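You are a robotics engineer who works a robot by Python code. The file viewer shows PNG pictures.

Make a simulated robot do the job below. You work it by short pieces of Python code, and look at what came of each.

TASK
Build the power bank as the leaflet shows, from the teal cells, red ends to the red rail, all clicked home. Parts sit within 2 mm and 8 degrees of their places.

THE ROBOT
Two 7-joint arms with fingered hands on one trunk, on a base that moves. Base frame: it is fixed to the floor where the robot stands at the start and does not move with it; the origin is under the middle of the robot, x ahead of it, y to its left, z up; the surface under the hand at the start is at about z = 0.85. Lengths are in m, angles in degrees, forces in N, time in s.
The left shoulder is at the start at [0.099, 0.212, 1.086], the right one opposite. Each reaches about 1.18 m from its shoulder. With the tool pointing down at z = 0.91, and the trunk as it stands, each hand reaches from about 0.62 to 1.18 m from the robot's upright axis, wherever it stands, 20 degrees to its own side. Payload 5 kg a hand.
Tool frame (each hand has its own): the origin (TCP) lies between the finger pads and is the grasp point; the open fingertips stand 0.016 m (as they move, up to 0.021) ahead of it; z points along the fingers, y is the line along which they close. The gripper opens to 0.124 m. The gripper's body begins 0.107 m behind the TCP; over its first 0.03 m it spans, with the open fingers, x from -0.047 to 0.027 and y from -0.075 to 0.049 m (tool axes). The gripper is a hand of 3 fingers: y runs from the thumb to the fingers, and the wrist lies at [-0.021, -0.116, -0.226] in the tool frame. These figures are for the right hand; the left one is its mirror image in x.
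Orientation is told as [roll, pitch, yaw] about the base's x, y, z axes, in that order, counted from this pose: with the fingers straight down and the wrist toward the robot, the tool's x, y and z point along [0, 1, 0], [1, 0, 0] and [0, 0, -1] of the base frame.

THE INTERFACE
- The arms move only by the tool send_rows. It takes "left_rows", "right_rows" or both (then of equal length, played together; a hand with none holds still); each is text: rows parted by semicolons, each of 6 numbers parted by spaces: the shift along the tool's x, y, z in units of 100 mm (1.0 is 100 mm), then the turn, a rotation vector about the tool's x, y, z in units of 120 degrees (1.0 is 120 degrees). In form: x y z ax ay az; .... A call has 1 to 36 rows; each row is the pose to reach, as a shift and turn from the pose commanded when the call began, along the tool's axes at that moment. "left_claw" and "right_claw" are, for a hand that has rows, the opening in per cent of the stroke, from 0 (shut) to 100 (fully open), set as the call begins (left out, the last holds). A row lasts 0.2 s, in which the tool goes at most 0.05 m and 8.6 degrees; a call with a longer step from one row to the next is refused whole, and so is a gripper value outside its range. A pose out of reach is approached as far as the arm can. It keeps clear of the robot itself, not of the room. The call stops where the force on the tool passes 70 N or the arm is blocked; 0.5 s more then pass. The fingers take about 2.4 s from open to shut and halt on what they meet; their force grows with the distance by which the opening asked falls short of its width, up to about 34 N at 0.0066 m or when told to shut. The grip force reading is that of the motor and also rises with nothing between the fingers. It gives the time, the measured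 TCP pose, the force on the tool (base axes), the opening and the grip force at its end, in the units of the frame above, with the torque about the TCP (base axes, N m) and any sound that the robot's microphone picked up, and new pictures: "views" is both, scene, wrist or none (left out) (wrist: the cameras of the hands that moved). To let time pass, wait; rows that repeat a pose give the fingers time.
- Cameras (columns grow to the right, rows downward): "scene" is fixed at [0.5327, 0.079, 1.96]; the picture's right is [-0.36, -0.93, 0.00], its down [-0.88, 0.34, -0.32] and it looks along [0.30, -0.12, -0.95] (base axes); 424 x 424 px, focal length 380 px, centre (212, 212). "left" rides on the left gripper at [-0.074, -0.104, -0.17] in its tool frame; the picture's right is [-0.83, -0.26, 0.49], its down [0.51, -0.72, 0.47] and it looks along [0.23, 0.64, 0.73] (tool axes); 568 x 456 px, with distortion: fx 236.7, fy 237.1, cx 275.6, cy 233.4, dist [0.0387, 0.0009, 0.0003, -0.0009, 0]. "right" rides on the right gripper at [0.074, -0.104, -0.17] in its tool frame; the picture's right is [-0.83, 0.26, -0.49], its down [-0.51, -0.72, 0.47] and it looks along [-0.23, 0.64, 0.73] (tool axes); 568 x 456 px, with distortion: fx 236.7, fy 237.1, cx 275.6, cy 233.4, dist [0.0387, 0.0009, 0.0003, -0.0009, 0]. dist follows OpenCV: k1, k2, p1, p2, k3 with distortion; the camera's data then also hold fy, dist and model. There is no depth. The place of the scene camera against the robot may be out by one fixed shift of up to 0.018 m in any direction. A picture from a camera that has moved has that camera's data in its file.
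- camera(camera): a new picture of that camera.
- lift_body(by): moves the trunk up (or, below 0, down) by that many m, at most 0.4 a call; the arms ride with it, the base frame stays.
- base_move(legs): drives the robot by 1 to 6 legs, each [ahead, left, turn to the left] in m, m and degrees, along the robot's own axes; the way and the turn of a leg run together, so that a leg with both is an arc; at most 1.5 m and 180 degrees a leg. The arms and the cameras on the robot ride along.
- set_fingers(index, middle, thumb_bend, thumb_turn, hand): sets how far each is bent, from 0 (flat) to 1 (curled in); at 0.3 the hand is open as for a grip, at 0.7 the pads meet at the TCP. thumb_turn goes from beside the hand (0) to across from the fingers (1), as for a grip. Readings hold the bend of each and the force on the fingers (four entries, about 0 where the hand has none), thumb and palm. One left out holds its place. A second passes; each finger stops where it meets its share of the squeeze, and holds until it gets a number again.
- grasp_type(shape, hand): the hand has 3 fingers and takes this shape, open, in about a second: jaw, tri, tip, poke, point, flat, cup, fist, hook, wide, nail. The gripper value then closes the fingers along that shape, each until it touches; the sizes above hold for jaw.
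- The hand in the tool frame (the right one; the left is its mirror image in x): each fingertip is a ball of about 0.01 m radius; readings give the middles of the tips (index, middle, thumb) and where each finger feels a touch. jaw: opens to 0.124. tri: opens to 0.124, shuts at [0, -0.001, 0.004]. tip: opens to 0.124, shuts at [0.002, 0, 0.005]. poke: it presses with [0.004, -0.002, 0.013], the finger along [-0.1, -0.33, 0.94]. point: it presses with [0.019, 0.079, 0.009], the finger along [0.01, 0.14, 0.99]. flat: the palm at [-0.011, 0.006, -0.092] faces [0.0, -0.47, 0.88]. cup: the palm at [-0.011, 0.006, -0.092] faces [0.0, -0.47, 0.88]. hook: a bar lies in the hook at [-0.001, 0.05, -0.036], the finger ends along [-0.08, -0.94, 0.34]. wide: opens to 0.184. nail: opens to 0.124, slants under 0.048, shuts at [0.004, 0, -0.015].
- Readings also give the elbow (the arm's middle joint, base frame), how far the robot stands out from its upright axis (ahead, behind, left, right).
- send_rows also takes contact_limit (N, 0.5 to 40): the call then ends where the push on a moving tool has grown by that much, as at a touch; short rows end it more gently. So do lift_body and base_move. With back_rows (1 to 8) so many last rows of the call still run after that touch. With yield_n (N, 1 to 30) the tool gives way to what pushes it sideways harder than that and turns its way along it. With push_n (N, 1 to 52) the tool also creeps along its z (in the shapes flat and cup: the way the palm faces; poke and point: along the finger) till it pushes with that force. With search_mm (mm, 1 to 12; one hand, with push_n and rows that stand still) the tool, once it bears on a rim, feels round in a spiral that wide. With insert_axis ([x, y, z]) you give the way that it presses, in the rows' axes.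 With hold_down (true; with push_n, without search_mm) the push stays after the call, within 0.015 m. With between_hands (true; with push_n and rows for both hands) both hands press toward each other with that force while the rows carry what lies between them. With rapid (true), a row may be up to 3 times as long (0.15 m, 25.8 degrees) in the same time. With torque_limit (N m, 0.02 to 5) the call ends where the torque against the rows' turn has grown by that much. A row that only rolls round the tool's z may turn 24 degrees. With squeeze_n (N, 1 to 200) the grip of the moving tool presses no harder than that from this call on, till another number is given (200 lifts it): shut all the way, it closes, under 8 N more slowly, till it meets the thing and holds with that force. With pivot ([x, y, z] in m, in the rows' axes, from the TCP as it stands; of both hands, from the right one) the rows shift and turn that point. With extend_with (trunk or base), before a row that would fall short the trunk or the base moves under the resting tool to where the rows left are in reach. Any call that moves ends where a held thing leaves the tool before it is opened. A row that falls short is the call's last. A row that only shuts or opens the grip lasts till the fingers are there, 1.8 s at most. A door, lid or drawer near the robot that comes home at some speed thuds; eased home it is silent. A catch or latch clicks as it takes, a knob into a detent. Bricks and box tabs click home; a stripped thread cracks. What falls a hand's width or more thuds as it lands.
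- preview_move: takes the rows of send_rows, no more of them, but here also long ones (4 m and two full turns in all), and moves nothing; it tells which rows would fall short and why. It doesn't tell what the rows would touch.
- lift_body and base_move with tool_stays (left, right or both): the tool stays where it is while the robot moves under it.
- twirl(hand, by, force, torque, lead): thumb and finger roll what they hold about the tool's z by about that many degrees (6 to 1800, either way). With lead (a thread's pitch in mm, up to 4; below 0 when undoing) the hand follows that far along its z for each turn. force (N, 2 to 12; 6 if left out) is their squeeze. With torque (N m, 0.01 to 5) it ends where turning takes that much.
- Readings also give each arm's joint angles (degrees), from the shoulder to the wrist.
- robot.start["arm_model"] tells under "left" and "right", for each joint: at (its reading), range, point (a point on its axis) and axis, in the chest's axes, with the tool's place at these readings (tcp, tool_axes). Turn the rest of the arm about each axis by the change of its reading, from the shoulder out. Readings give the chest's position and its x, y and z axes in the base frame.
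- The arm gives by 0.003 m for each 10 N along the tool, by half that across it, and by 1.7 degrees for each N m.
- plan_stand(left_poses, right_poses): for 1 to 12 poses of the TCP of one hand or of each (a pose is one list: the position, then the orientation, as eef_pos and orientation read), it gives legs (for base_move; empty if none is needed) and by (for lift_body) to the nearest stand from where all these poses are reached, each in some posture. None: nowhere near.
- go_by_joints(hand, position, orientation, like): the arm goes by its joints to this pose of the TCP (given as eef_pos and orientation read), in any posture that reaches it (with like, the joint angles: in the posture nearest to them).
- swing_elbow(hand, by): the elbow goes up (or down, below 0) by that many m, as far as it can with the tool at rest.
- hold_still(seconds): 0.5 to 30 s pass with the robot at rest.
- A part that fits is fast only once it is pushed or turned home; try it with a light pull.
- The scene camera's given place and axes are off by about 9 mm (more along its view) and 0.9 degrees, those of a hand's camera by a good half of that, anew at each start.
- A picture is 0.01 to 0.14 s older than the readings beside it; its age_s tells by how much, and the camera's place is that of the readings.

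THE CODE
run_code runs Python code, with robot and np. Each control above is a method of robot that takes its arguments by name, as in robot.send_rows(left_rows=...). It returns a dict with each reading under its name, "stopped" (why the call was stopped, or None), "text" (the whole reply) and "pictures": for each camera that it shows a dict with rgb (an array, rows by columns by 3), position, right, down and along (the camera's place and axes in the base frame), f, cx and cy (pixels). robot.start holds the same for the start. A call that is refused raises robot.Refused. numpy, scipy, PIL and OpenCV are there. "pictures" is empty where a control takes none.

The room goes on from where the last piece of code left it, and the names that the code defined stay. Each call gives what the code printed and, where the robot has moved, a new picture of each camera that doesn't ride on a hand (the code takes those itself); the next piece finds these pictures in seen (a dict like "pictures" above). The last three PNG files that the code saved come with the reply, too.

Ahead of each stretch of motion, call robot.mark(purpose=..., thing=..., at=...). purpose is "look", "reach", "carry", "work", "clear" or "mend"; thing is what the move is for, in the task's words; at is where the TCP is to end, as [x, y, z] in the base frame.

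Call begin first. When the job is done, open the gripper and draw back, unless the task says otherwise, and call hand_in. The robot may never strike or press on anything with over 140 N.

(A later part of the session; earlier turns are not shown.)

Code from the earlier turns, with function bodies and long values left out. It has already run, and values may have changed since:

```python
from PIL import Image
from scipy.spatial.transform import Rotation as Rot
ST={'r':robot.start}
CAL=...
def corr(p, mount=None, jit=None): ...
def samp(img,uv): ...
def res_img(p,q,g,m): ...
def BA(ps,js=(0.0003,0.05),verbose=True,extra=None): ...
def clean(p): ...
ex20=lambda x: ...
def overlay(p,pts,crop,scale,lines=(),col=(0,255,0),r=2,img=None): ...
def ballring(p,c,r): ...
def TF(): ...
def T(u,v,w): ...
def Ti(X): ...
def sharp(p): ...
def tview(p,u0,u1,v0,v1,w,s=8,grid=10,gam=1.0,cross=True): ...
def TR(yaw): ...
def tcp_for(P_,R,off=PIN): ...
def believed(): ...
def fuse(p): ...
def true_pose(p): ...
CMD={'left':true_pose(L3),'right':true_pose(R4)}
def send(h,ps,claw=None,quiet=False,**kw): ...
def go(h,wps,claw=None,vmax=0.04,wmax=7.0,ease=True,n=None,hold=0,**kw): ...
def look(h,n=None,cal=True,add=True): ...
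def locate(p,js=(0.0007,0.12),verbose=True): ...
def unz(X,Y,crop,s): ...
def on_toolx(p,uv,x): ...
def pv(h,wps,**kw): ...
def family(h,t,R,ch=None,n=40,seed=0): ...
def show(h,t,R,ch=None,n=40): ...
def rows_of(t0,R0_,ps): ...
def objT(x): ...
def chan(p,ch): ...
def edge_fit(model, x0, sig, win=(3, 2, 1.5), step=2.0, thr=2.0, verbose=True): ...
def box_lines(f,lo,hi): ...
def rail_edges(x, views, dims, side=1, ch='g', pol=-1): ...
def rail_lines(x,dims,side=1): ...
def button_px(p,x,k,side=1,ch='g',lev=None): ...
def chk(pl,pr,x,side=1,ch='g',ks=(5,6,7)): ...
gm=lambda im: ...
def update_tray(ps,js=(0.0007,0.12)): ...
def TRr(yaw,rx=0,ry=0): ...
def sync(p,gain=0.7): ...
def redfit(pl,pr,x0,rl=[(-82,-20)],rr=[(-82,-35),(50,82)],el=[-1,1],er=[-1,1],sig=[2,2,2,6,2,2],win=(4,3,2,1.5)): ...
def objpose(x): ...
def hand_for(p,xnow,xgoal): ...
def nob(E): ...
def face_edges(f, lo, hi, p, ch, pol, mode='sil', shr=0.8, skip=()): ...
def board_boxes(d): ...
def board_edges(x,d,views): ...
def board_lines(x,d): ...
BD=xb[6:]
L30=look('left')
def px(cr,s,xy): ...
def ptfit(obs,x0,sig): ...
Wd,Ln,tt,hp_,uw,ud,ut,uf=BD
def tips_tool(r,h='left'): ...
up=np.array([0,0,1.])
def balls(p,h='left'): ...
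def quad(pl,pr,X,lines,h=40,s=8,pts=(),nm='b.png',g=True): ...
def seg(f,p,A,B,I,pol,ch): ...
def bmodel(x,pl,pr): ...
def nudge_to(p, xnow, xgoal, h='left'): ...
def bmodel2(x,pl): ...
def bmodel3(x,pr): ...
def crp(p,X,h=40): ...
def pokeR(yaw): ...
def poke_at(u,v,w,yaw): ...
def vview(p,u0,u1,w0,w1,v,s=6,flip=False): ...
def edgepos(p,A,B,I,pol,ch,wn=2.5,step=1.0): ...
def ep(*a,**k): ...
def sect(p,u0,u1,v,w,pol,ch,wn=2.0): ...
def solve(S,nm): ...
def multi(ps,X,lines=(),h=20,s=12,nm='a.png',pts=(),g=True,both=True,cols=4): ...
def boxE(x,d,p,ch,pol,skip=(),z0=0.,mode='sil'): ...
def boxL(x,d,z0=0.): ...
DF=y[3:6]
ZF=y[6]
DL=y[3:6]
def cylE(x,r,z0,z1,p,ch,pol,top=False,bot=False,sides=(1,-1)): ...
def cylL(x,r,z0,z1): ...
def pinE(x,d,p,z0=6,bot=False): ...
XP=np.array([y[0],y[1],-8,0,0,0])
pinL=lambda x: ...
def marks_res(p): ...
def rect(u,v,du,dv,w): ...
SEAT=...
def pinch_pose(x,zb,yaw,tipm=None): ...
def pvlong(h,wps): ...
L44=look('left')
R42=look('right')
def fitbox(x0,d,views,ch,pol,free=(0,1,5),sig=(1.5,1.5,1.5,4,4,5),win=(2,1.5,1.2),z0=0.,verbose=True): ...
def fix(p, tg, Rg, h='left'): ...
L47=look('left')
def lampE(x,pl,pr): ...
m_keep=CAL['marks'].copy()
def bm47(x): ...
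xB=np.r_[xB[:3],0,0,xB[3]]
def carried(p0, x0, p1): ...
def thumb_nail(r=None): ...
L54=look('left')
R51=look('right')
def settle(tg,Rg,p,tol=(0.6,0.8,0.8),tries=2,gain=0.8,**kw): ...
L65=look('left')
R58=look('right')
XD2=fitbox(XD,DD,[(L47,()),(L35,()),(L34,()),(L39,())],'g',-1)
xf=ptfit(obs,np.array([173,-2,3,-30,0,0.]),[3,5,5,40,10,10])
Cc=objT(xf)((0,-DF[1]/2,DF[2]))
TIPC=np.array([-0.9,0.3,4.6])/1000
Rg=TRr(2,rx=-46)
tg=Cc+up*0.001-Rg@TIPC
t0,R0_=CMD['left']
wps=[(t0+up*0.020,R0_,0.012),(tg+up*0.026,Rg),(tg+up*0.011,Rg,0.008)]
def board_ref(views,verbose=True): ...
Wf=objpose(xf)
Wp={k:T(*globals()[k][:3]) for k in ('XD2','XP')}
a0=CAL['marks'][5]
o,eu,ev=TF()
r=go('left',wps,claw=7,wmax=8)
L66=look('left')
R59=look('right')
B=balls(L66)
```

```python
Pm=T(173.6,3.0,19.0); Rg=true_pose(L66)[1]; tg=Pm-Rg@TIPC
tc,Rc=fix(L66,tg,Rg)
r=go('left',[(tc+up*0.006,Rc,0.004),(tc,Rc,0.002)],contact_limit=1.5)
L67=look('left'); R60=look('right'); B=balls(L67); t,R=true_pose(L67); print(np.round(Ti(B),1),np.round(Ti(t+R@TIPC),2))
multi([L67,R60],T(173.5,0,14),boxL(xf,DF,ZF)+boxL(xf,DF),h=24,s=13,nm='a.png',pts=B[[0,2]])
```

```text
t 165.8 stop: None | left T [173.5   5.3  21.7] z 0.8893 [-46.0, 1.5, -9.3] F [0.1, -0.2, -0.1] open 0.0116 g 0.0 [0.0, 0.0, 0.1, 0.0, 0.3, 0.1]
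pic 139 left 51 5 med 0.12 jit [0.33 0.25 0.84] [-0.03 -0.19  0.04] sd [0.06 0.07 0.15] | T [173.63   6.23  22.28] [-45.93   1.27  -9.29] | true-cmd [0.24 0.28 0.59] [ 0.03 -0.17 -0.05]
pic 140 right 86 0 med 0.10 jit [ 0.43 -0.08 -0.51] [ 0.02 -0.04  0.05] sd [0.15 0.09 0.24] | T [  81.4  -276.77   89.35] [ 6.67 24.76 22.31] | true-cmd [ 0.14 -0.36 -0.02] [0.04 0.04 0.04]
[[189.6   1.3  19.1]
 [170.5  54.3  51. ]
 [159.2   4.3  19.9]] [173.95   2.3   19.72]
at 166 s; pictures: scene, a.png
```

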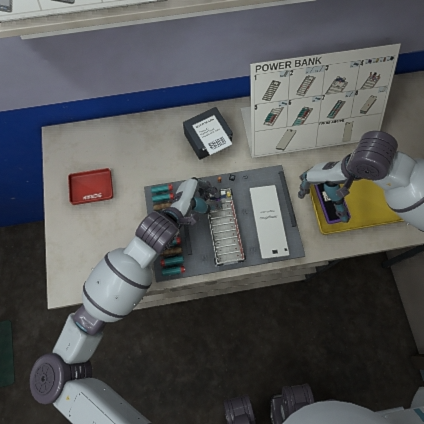

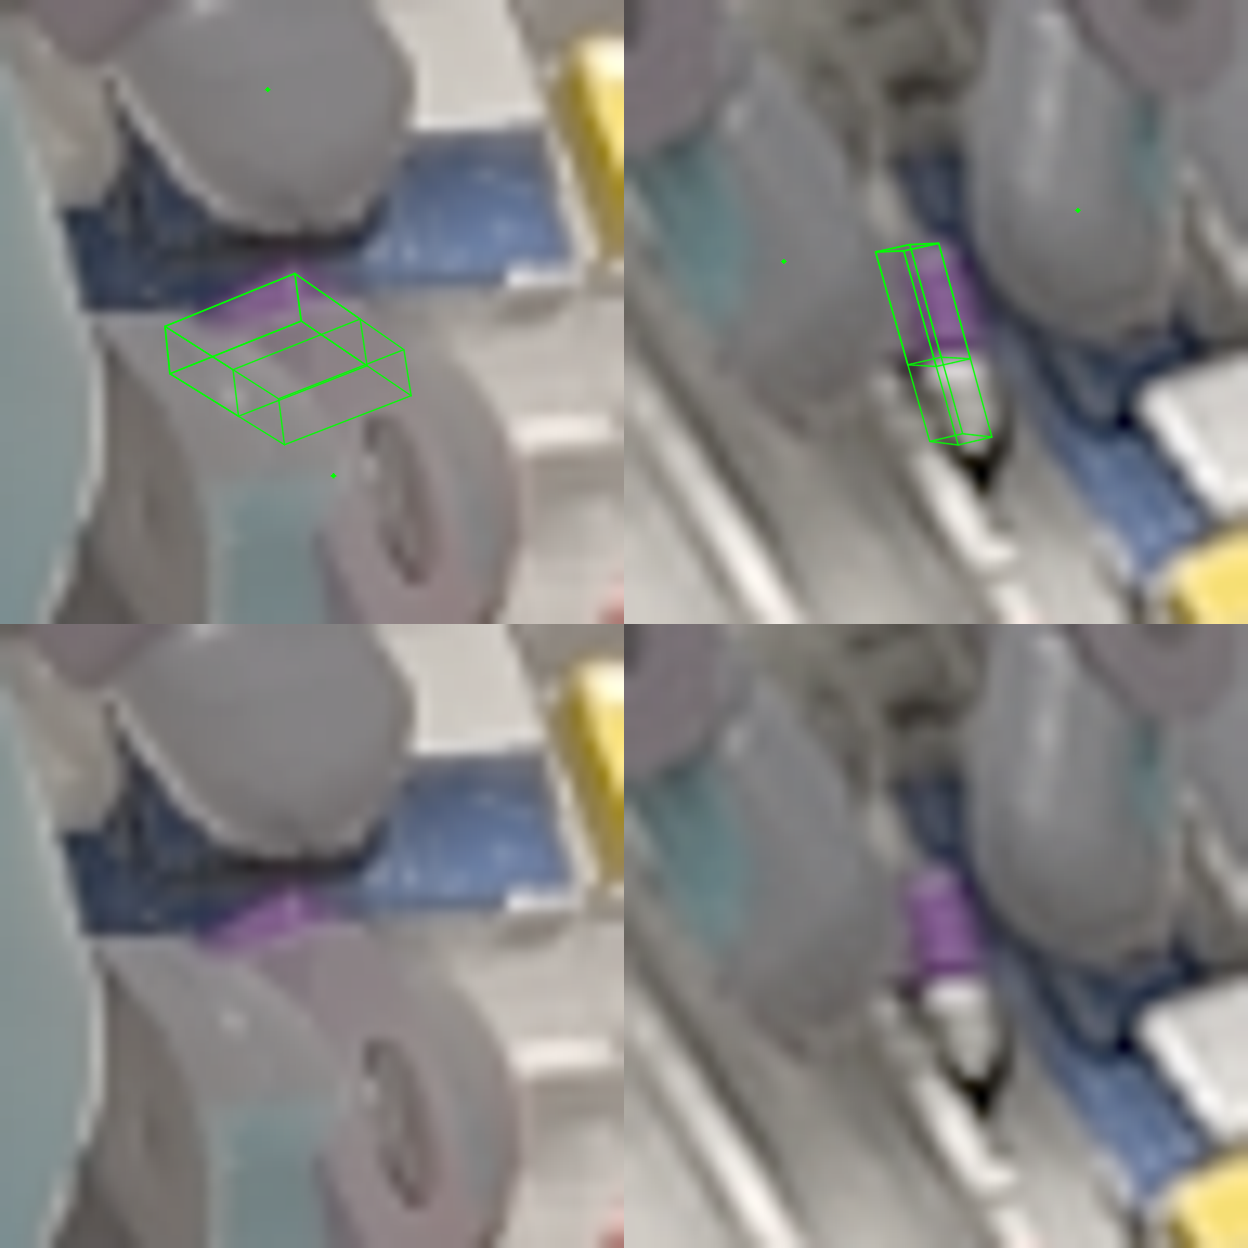

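```python
tg=T(173.5,2.9,18.9)-R@TIPC
L68,ok=settle(tg,R,L67,tol=(0.8,0.7,0.5),gain=1.0,tries=2)
print(ST['r']['left_ft_force'],ST['r']['left_finger forces'])
if ok:
    r=send('left',[CMD['left']],claw=0,squeeze_n=5); print(r['left_fingertips'])
    L69=look('left'); R61=look('right'); B=balls(L69); print(np.round(Ti(B),1))
    multi([L69,R61],T(173.5,0,14),boxL(xf,DF,ZF)+boxL(xf,DF),h=24,s=13,nm='a.png',pts=B[[0,2]])
```

```text
pic 141 left 54 5 med 0.12 jit [0.57 0.49 0.1 ] [-0.04 -0.17  0.08] sd [0.05 0.07 0.15] | T [172.75   7.49  21.42] [-45.94   1.28  -9.25] | true-cmd [-0.19  0.95  0.55] [ 0.01 -0.17 -0.01]
err [-0.43  0.67 -0.04]
[0.4, -0.1, 0.1] [0.1, 0.1, 0.0, 0.1, 0.4, 0.0]
t 168.1 stop: None | left T [172.    6.2  21.3] z 0.8889 [-46.0, 1.5, -9.3] F [-0.2, 0.2, 1.0] open 0.0039 g 3.2 [1.0, 0.0, 0.0, 0.0, 1.7, 0.0]
   > left_mean force: [0.02, -0.05, 0.52]
   > left_touch: [[-0.0016, 0.001, 0.0059], -, [0.0039, -0.0047, 0.0057]]
   > right_mean force: [0.13, 0.15, 0.02]
[[-0.0033, 0.0076, 0.0047], [0.0119, -0.0053, -0.0637], [-0.0009, -0.0124, 0.0034]]
pic 142 left 54 5 med 0.16 jit [0.32 0.5  0.63] [ 0.1  -0.19  0.11] sd [0.06 0.06 0.14] | T [172.41   7.33  22.  ] [-45.8    1.28  -9.23] | true-cmd [-0.53  0.78  1.13] [ 0.15 -0.18  0.01]
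pic 143 right 90 0 med 0.12 jit [ 0.39 -0.13 -0.62] [ 0.03 -0.08  0.06] sd [0.14 0.09 0.24] | T [  81.27 -276.85   89.29] [ 6.67 24.72 22.32] | true-cmd [ 0.01 -0.43 -0.08] [ 0.06 -0.01  0.05]
[[181.6   1.8  19.9]
 [168.3  61.2  57. ]
 [161.5   4.   19.5]]
at 168 s; pictures: scene, a.png
```

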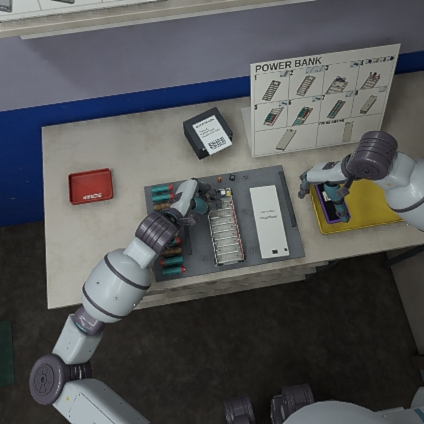

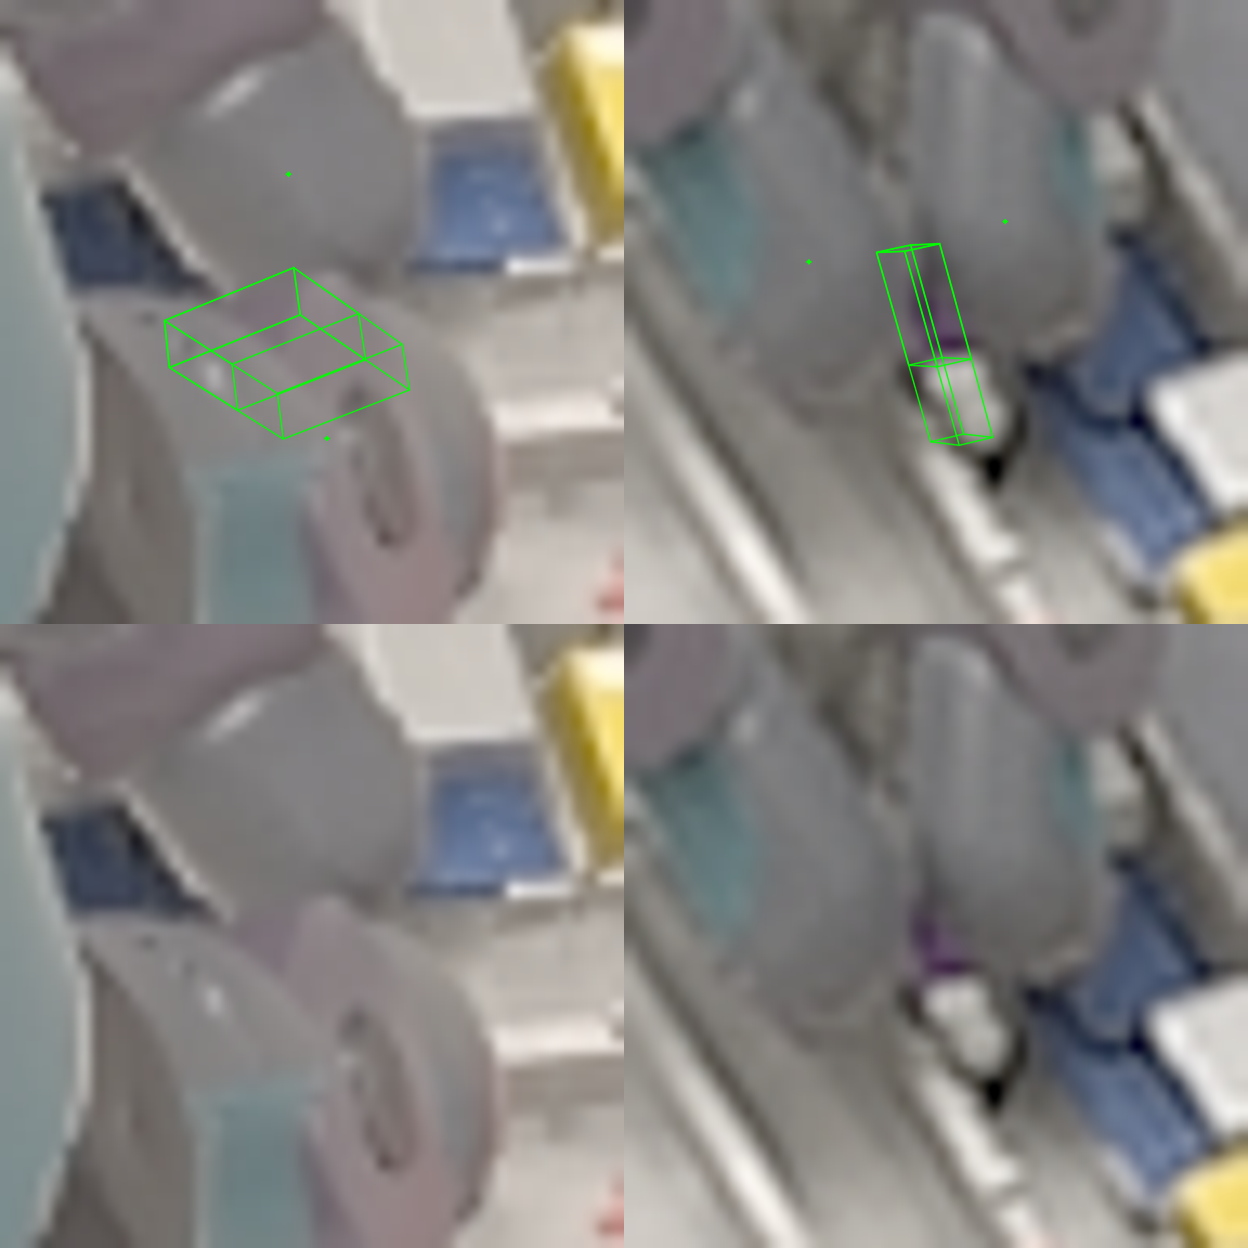

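```python
t0,R0_=CMD['left']; s_=(1.2*eu-0.3*ev)/1000
r=send('left',[(t0+s_*0.7+up*0.0002,R0_),(t0+s_+up*0.001,R0_),(t0+s_+up*0.002,R0_),(t0+s_+up*0.003,R0_),(t0+s_+up*0.0035,R0_)],claw=0,squeeze_n=6); print(r['left_fingertips'])
L70=look('left'); R62=look('right'); B=balls(L70); print(np.round(Ti(B),1))
xc=carried(L69,xf,L70); print(np.round(xc,2))
multi([L70,R62],T(173.5,0,14),boxL(xc,DF,ZF)+boxL(xc,DF),h=24,s=13,nm='a.png',pts=B[[0,2]])
```

```text
t 169.3 stop: None | left T [173.5   6.1  23.8] z 0.8914 [-46.0, 1.5, -9.3] F [-0.3, 0.2, 1.2] open 0.004 g 2.8 [1.2, 0.0, 0.1, 0.0, 1.2, 0.0]
   > left_touch: [[-0.001, 0.0006, 0.0051], -, [-0.0005, -0.0041, 0.0044]]
[[-0.0035, 0.008, 0.0051], [0.0121, -0.0045, -0.0646], [0.0, -0.0126, 0.004]]
pic 144 left 57 5 med 0.19 jit [-0.38  0.26  1.44] [ 0.15 -0.19  0.04] sd [0.07 0.06 0.15] | T [173.93   6.23  24.95] [-45.75   1.29  -9.22] | true-cmd [-0.2  -0.01  0.58] [ 0.21 -0.18  0.01]
pic 145 right 86 0 med 0.14 jit [ 0.49 -0.11 -0.59] [ 0.02 -0.03  0.06] sd [0.14 0.1  0.24] | T [  81.46 -276.79   89.33] [ 6.67 24.77 22.32] | true-cmd [ 0.19 -0.38 -0.04] [0.04 0.05 0.05]
[[183.5   0.3  22.7]
 [170.6  60.9  60.4]
 [162.8   3.1  21.4]]
[174.23  -5.61   6.81 -46.03  -1.71  -6.34]
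at 169 s; pictures: scene, a.png
```

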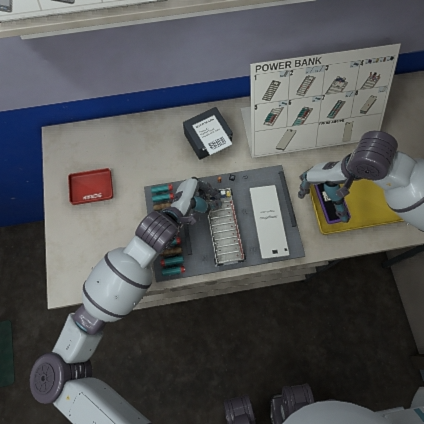

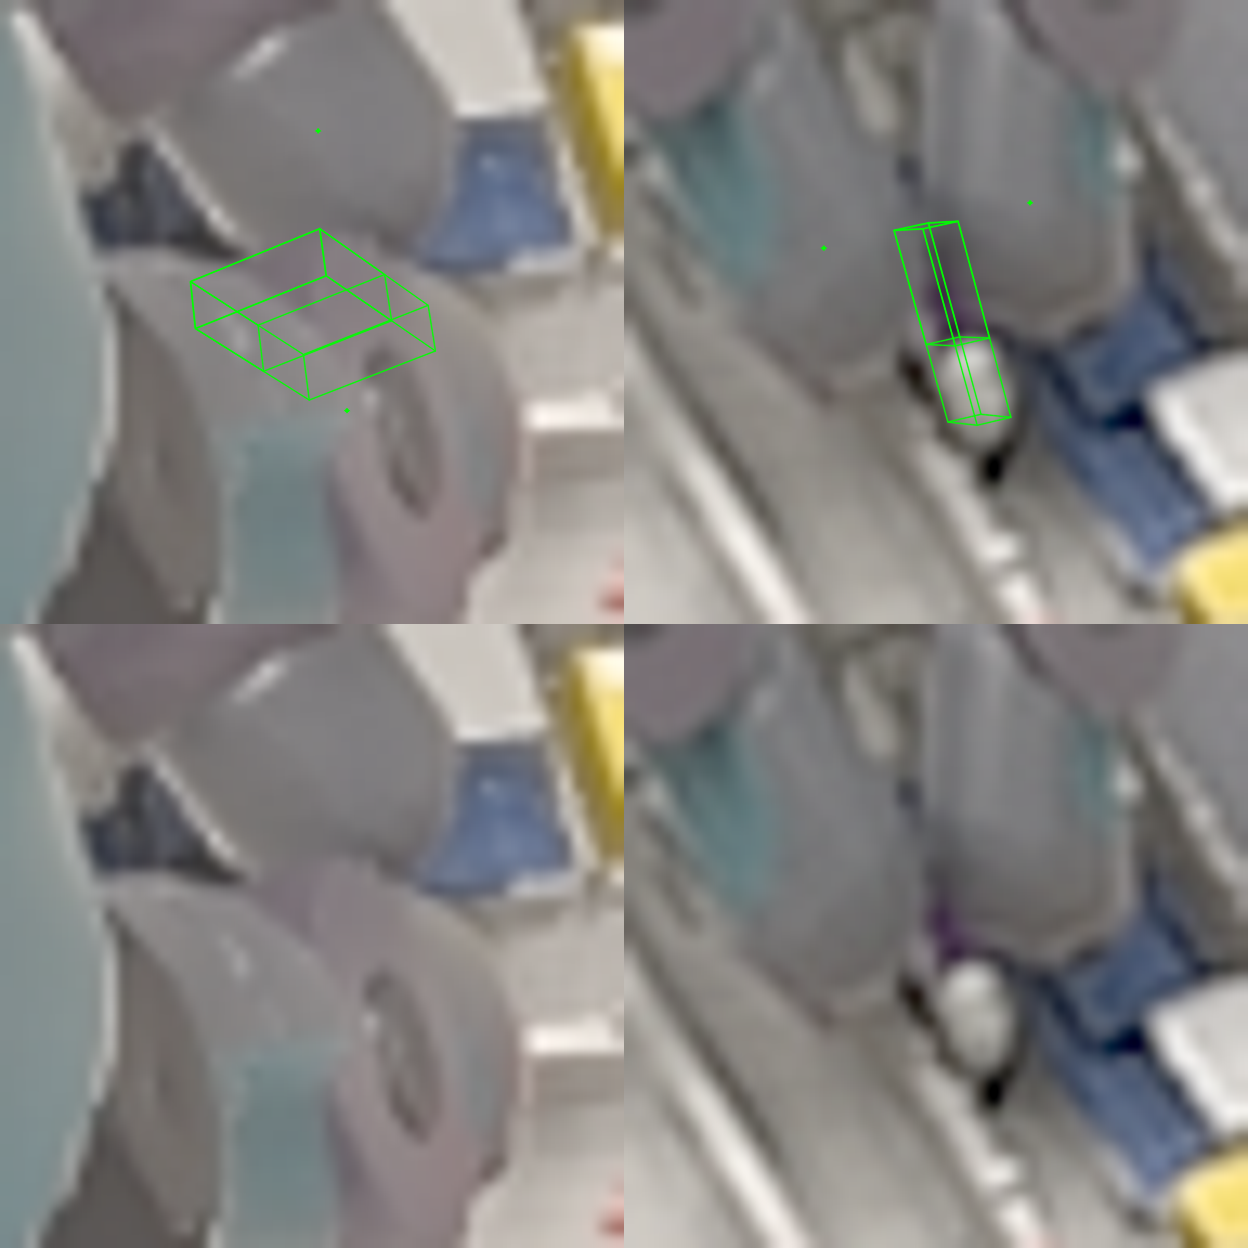

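```python
y=board_ref([(R62,[2],[(-20,-10)])]); y=board_ref([(R59,[2],[(-20,-10)])])
for p in (L66,L70): print(p['id'],ep(p,T(181.14,-18,3.24),T(181.14,-12,3.24),eu,1,'blue'),ep(p,T(184,-28.9,10.9),T(192,-28.9,10.9),ev,-1,'yel'),ep(p,T(184,-37.4,10.9),T(192,-37.4,10.9),ev,1,'yel'),ep(p,T(184,-25.36,4.85),T(189,-25.36,4.85),ev,-1,'blue'))
```

```text
x [192.37  -0.41   0.1 ] 
sd [0.17 0.16 0.39]
145:3/-0.27 145:3/-0.31 145:4/-0.38 145:4/-0.01 145:4/0.47
x [191.8   -0.63   0.06] 
sd [0.17 0.17 0.39]
138:3/-0.26 138:3/-0.26 138:4/-0.40 138:4/-0.02 138:4/0.39
137 1.01 0.44 0.01 3.5
144 0.83 0.82 0.28 nan
at 169 s; pictures: none, as the robot has not moved
```

```python
def shift_tray(du,dv,keep=('XD2','XP')):
    global o,eu,ev
    Wp={k:T(*globals()[k][:3]) for k in keep}
    CAL['marks']=CAL['marks'].copy(); CAL['marks'][0]+=du/1000; CAL['marks'][1]+=dv/1000; o,eu,ev=TF()
    for k,X in Wp.items(): globals()[k][:3]=Ti(X)
t,R=true_pose(L70); Cw=T(173.1,2.1,21.3); CT=R.T@(Cw-t); print(np.round(CT*1000,2))
shift_tray(0.55,0.25)
t0,R0_=CMD['left']; off=t0-t; dR=R0_@R.T
def Cpose(v,w,th,u=173.5):
    Rr=Rot.from_rotvec(np.radians(46-th)*eu).as_matrix()@R; return T(u,v,w)-Rr@CT,Rr
wps=[(lambda a:(a[0]+off,dR@a[1],0.002))(Cpose(v,w,th)) for v,w,th in ((1.5,21.9,32),(-0.3,21.7,21),(-3.1,21.2,9))]
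r=go('left',wps,wmax=4); print(r['left_fingertips'])
L71=look('left'); R63=look('right'); B=balls(L71); t1,R1=true_pose(L71); print(np.round(Ti(B),1),'C',np.round(Ti(t1+R1@CT),2))
def fuse_from_C(C,th): 
    x=np.array([0,0,0,-th,0,0.]); Rm=Rot.from_euler('x',-th,degrees=True).as_matrix(); x[:3]=C-Rm@[0,-DF[1]/2,DF[2]]; return x
xc=fuse_from_C(Ti(t1+R1@CT),9)
multi([L71,R63],T(173.5,0,12),boxL(xc,DF,ZF)+boxL(xc,DF)+[(rect(173.5,-0.4,7.4,13.8,5.5),(255,255,0))],h=24,s=13,nm='a.png')
```

```text
[-0.24 -0.84  5.51]
t 172.1 stop: None | left T [174.4  -3.7  25.9] z 0.8935 [-9.0, 0.2, -8.7] F [0.1, -0.5, 0.3] open 0.0036 g 3.4 [1.5, 0.1, 0.0, 0.0, 1.6, 0.0]
   > left_touch: [[-0.0015, 0.001, 0.0053], -, [-0.0003, -0.0038, 0.0055]]
[[-0.0035, 0.008, 0.0051], [0.0121, -0.0045, -0.0646], [-0.001, -0.0129, 0.0035]]
pic 146 left 54 4 med 0.12 jit [0.21 0.07 0.47] [0.03 0.14 0.08] sd [0.07 0.06 0.11] | T [175.01  -3.    26.57] [-8.96  0.3  -8.6 ] | true-cmd [ 0.47 -1.02  0.55] [ 0.01 -0.17  0.11]
pic 147 right 76 0 med 0.12 jit [ 0.51  0.02 -0.3 ] [-0.03 -0.01  0.06] sd [0.15 0.1  0.24] | T [  80.89 -276.83   89.62] [ 6.62 24.8  22.3 ] | true-cmd [ 0.18 -0.16  0.24] [-0.01  0.06  0.05]
[[184.6  -6.4  21.2]
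 [171.6  19.5  87.7]
 [163.6  -4.3  22.5]] C [174.18  -4.13  21.17]
at 172 s; pictures: scene, a.png
```

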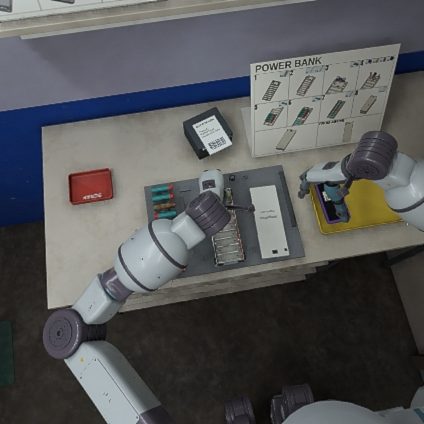

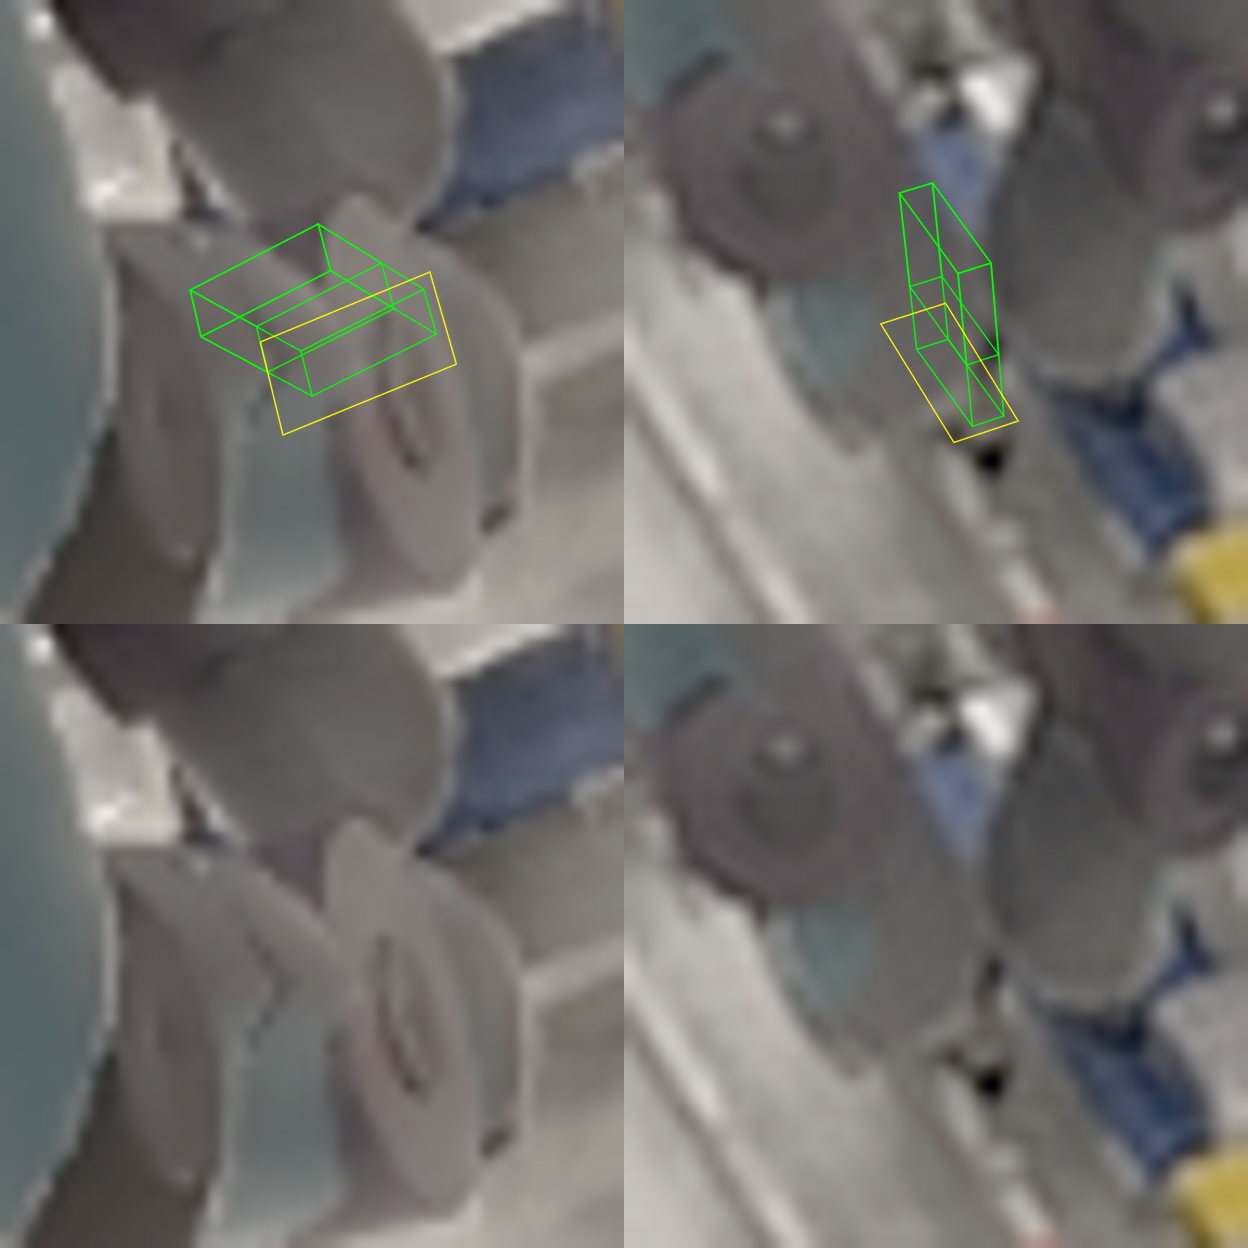

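```python
R63b=look('right',n=40,add=False)
def enh(p,X,h=12,s=36,lo=30,hi=150,lines=()):
    im=np.clip((sharp(p).astype(float)-lo)/(hi-lo)*255,0,255); m=im.mean(2,keepdims=True); im=np.clip(m+(im-m)*2,0,255).astype(np.uint8)
    return overlay(corr(p),[],crp(p,X,h),s,lines,img=im)
Image.fromarray(np.hstack([enh(R63b,T(173.5,-5,9)),enh(R63b,T(173.5,-5,9),lines=boxL(xc,DF,ZF)+boxL(xc,DF)+[(rect(173.5,-0.4,7.4,13.8,5.5),(255,255,0))])])).save('a.png')
Image.fromarray(np.hstack([enh(R42,T(173.5,-5,9),hi=220),enh(R42,T(173.5,-5,9),hi=220,lines=[(rect(173.5-.55,-0.4-.25,7.4,13.8,5.5),(255,255,0)),rect(173.5-.55,-0.4-.25,7.4,13.8,0)])])).save('b.png')
```

```text
pic 148 right 77 0 med 0.10 jit [ 0.48  0.05 -0.36] [-0.03 -0.02  0.05] sd [0.15 0.1  0.25] | T [  80.87 -276.8    89.56] [ 6.62 24.8  22.3 ] | true-cmd [ 0.15 -0.13  0.19] [-0.01  0.05  0.05]
at 172 s; pictures: a.png, b.png
```

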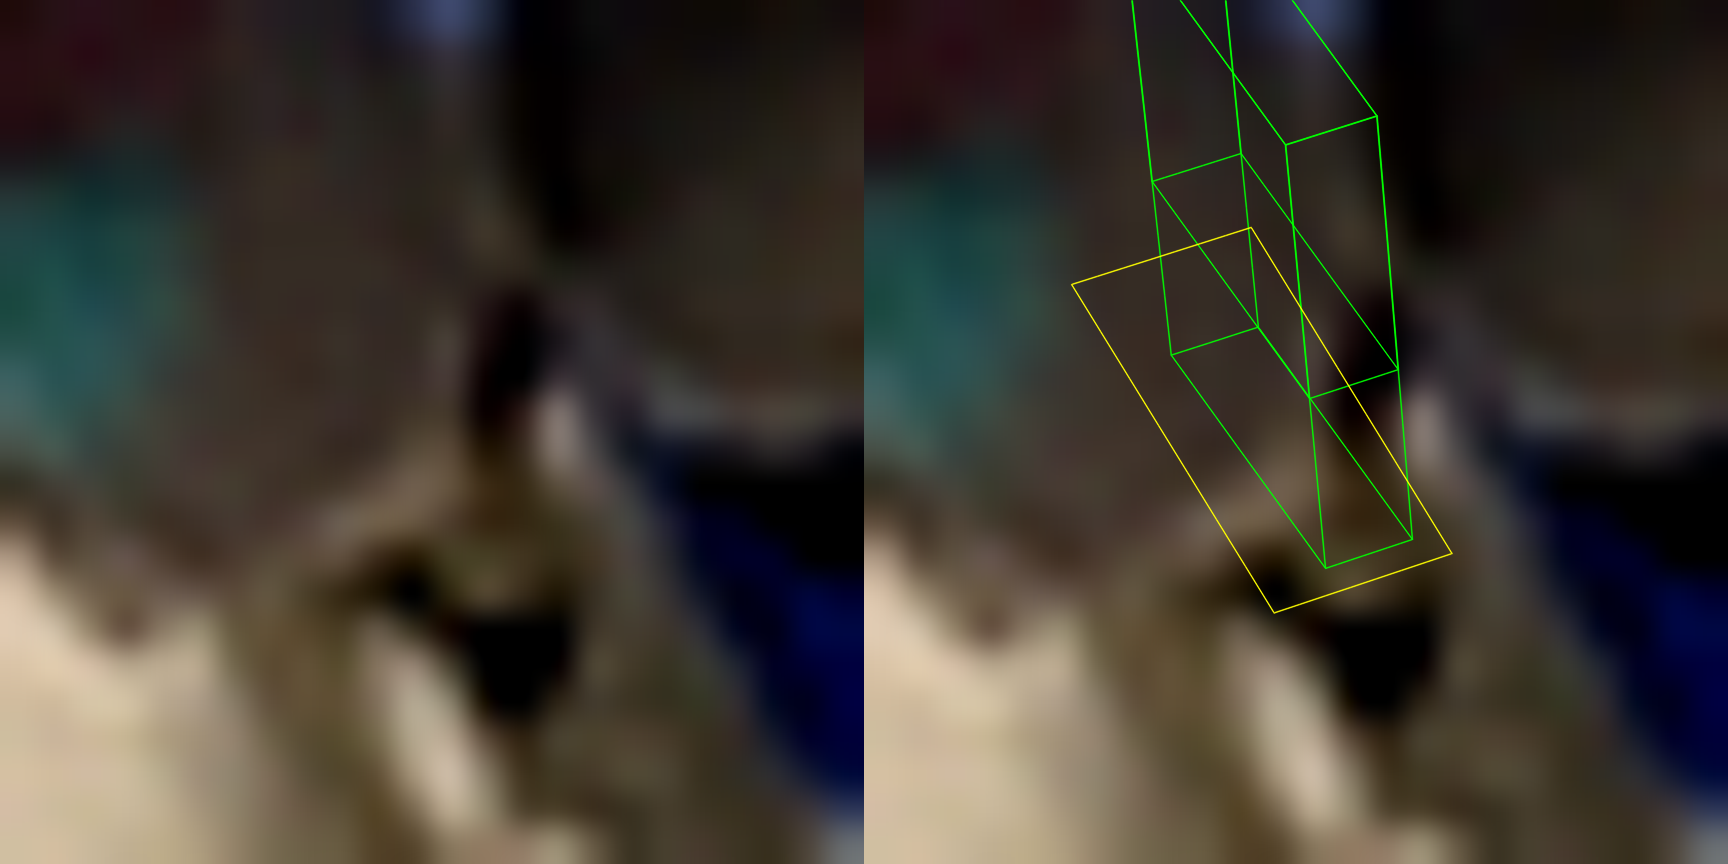

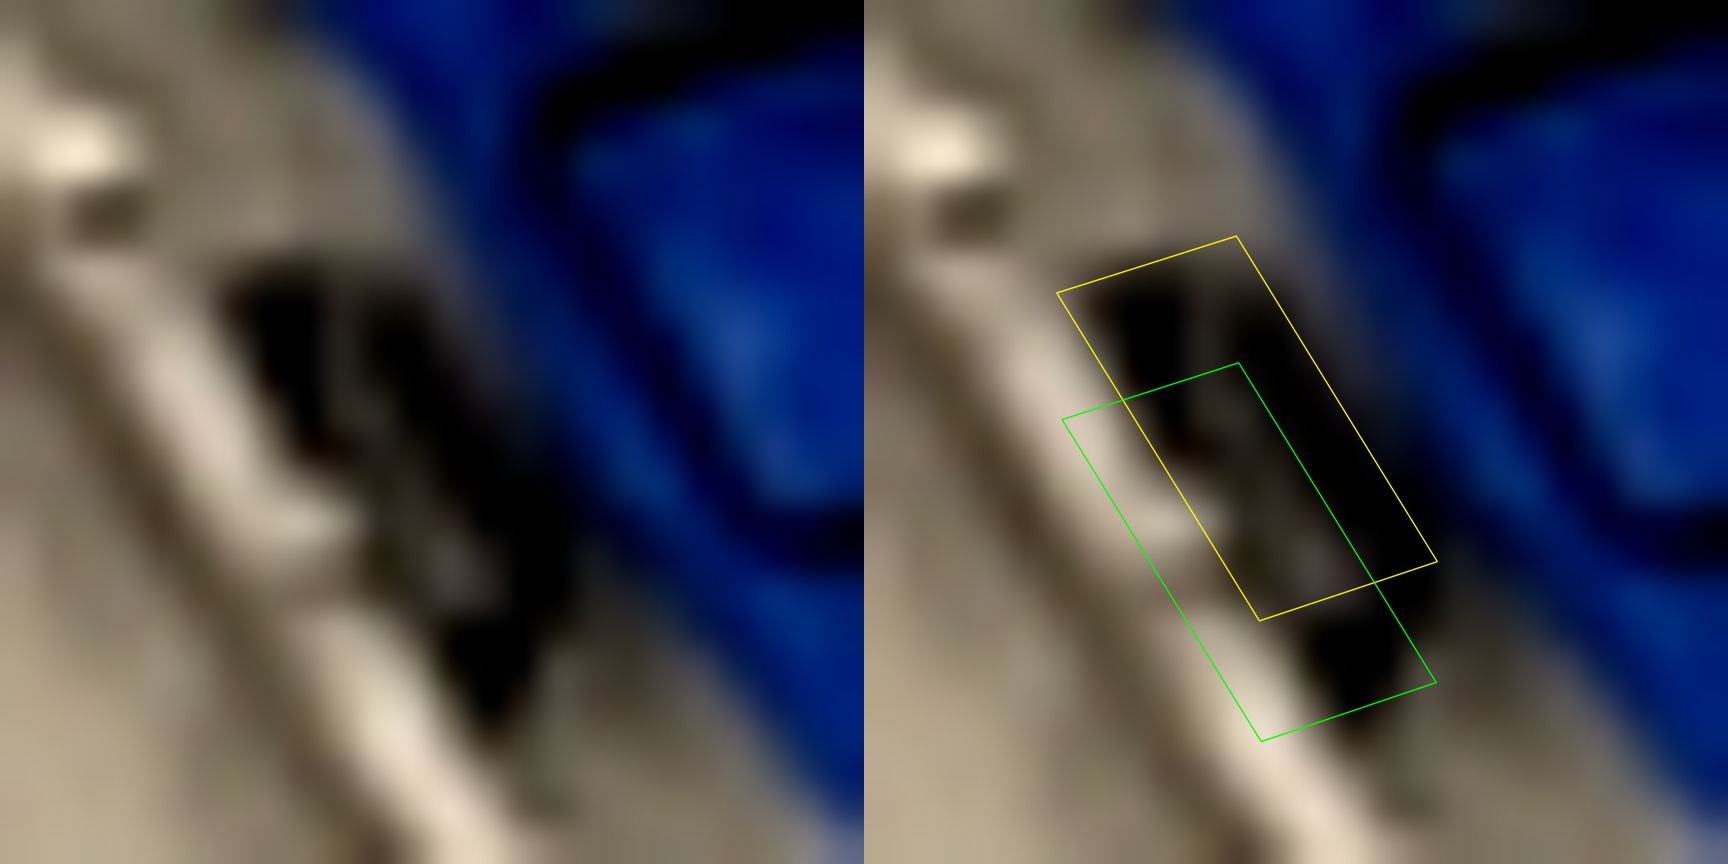

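```python
t1,R1=true_pose(L71)
tg=T(173.6,-2.9,21.0)-R1@CT
L72,ok=settle(tg,R1,L71,tol=(0.6,0.45,0.8),gain=0.9,tries=3)
t0,R0_=CMD['left']
if ok:
    r=go('left',[(t0-up*0.003,R0_,0.001)],contact_limit=1.5,ease=False)
L73=look('left'); R64=look('right',n=30); t1,R1=true_pose(L73); print('C',np.round(Ti(t1+R1@CT),2))
xc=fuse_from_C(Ti(t1+R1@CT),9)
Image.fromarray(np.hstack([enh(R64,T(173.5,-5,9)),enh(R64,T(173.5,-5,9),lines=boxL(xc,DF,ZF)+boxL(xc,DF)+[(rect(173.5,-0.4,7.4,13.8,4.4),(255,255,0))])])).save('a.png')
```

```text
pic 149 left 53 4 med 0.15 jit [-0.03  0.25  0.87] [0.03 0.17 0.11] sd [0.07 0.06 0.1 ] | T [173.95  -1.89  26.04] [-8.99  0.35 -8.59] | true-cmd [-0.06 -1.01  0.18] [-0.02 -0.11  0.11]
err [-0.48 -0.11 -0.35]
t 173.9 stop: stopped in row 4 (left hand): the force on the tool changed by as much as was asked; the commanded pose now lies on the row's line, as far along as the tool got | left T [173.5  -0.6  25.3] z 0.8929 [-9.0, 0.2, -8.7] F [-0.1, 0.5, -0.2] open 0.0036 g 2.9 [1.5, 0.1, 0.1, 0.0, 1.6, 0.1]
   > left_touch: [[0.0001, 0.0006, 0.0043], -, [-0.0002, -0.0033, 0.0056]]
   > stopped in row 4 (left hand): the force on the tool changed by as much as was asked; the commanded pose now lies on the row's line, as far along as the tool got
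pic 150 left 54 3 med 0.13 jit [ 0.42 -0.53  0.62] [0.02 0.11 0.03] sd [0.07 0.06 0.1 ] | T [174.49  -1.4   25.3 ] [-8.99  0.38 -8.58] | true-cmd [ 0.98 -0.76  0.01] [0.04 0.17 0.12]
pic 151 right 77 0 med 0.11 jit [ 0.48 -0.08 -0.43] [ 0.01 -0.01  0.05] sd [0.16 0.1  0.25] | T [  80.85 -277.03   89.49] [ 6.67 24.79 22.31] | true-cmd [ 0.13 -0.36  0.12] [0.03 0.06 0.04]
C [173.65  -2.53  19.91]
at 174 s; pictures: scene, a.png
```

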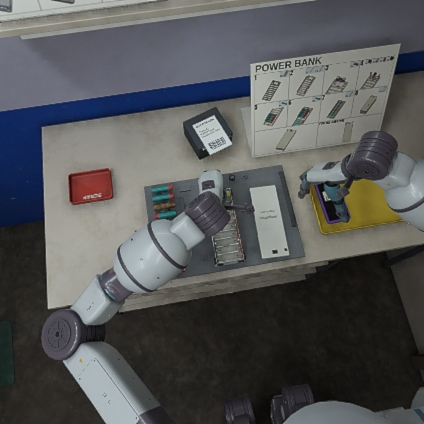

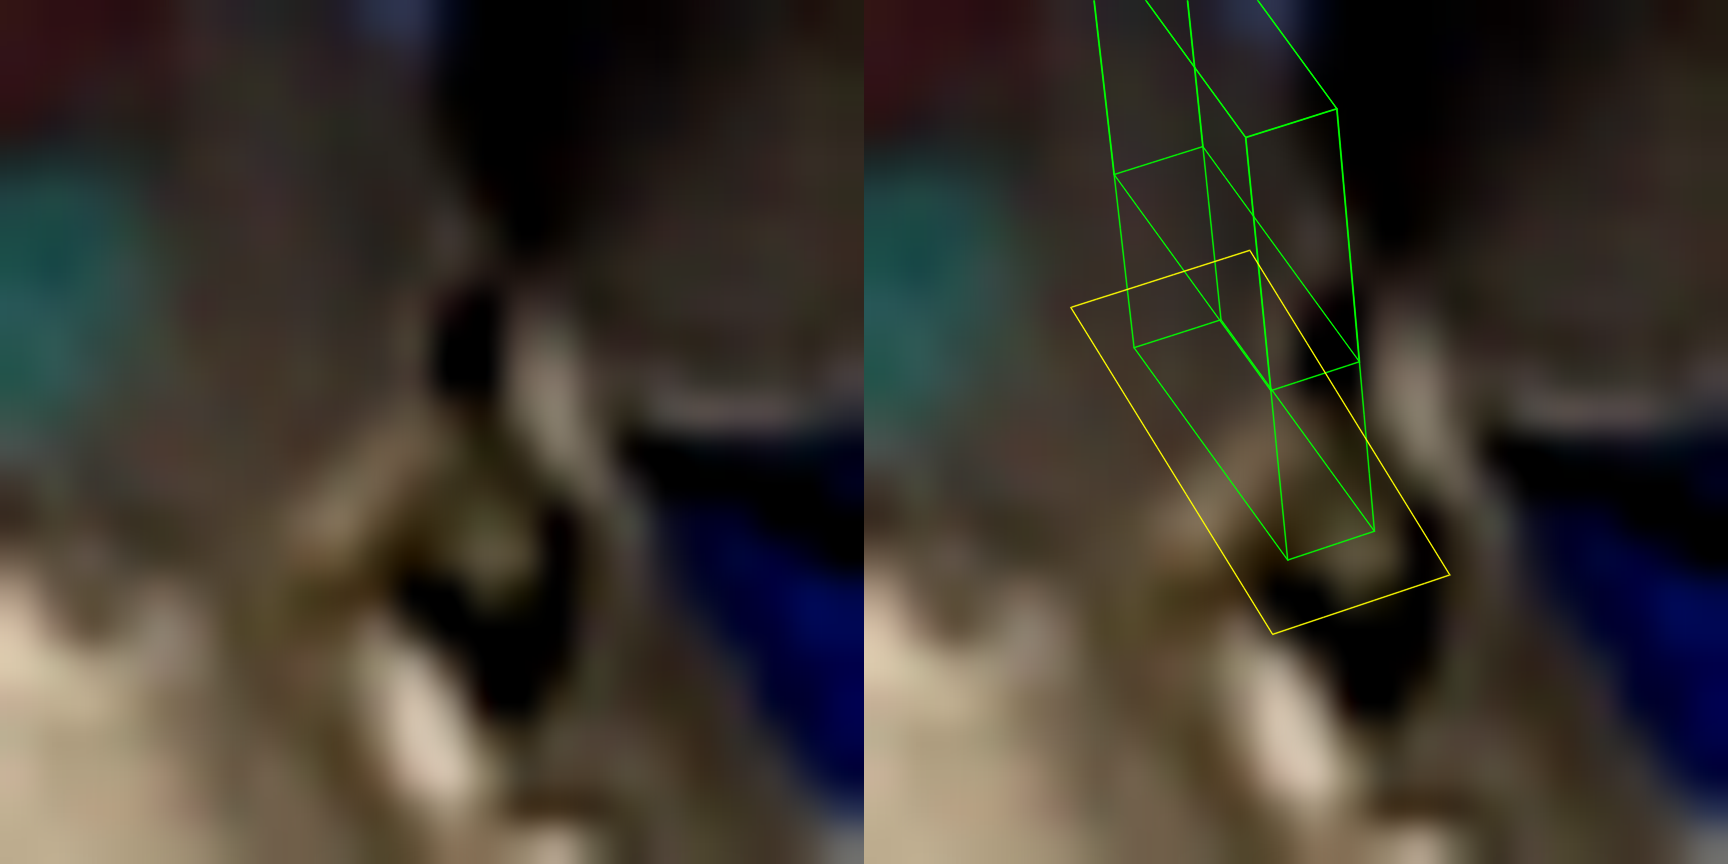

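```python
R2=Rot.from_rotvec(np.radians(4)*eu).as_matrix()@R1
tg=T(173.6,-3.6,18.4)-R2@CT
tc,Rc=fix(L73,tg,R2)
r=go('left',[(tc,Rc,0.001)],n=2)
L74=look('left'); R65=look('right',n=30); t1,R1=true_pose(L74); print('C',np.round(Ti(t1+R1@CT),2))
xc=fuse_from_C(Ti(t1+R1@CT),5)
Image.fromarray(np.hstack([enh(R65,T(173.5,-5,9)),enh(R65,T(173.5,-5,9),lines=boxL(xc,DF,ZF)+boxL(xc,DF)+[(rect(173.5,-0.4,7.4,13.8,4.4),(255,255,0))])])).save('a.png')
```

```text
t 174.8 stop: None | left T [174.3  -1.9  24.4] z 0.892 [-5.0, 0.3, -9.0] F [-0.2, 0.7, 2.1] open 0.0011 g 2.6 [2.2, 0.0, 0.1, 0.1, 2.4, 0.1]
   > left_touch: [[-0.0001, 0.003, 0.007], -, [-0.0001, -0.0052, 0.0071]]
pic 152 left 54 4 med 0.12 jit [-0.3  -0.17  0.19] [ 0.05  0.15 -0.  ] sd [0.06 0.05 0.11] | T [174.46  -2.19  24.88] [-4.97  0.42 -8.96] | true-cmd [ 1.01 -0.11  1.02] [ 0.08  0.33 -0.27]
pic 153 right 77 0 med 0.11 jit [ 0.49 -0.01 -0.3 ] [-0.02 -0.02  0.05] sd [0.16 0.1  0.26] | T [  80.79 -276.88   89.67] [ 6.63 24.8  22.3 ] | true-cmd [ 0.07 -0.21  0.3 ] [-0.    0.06  0.05]
C [173.61  -2.94  19.42]
at 175 s; pictures: scene, a.png
```

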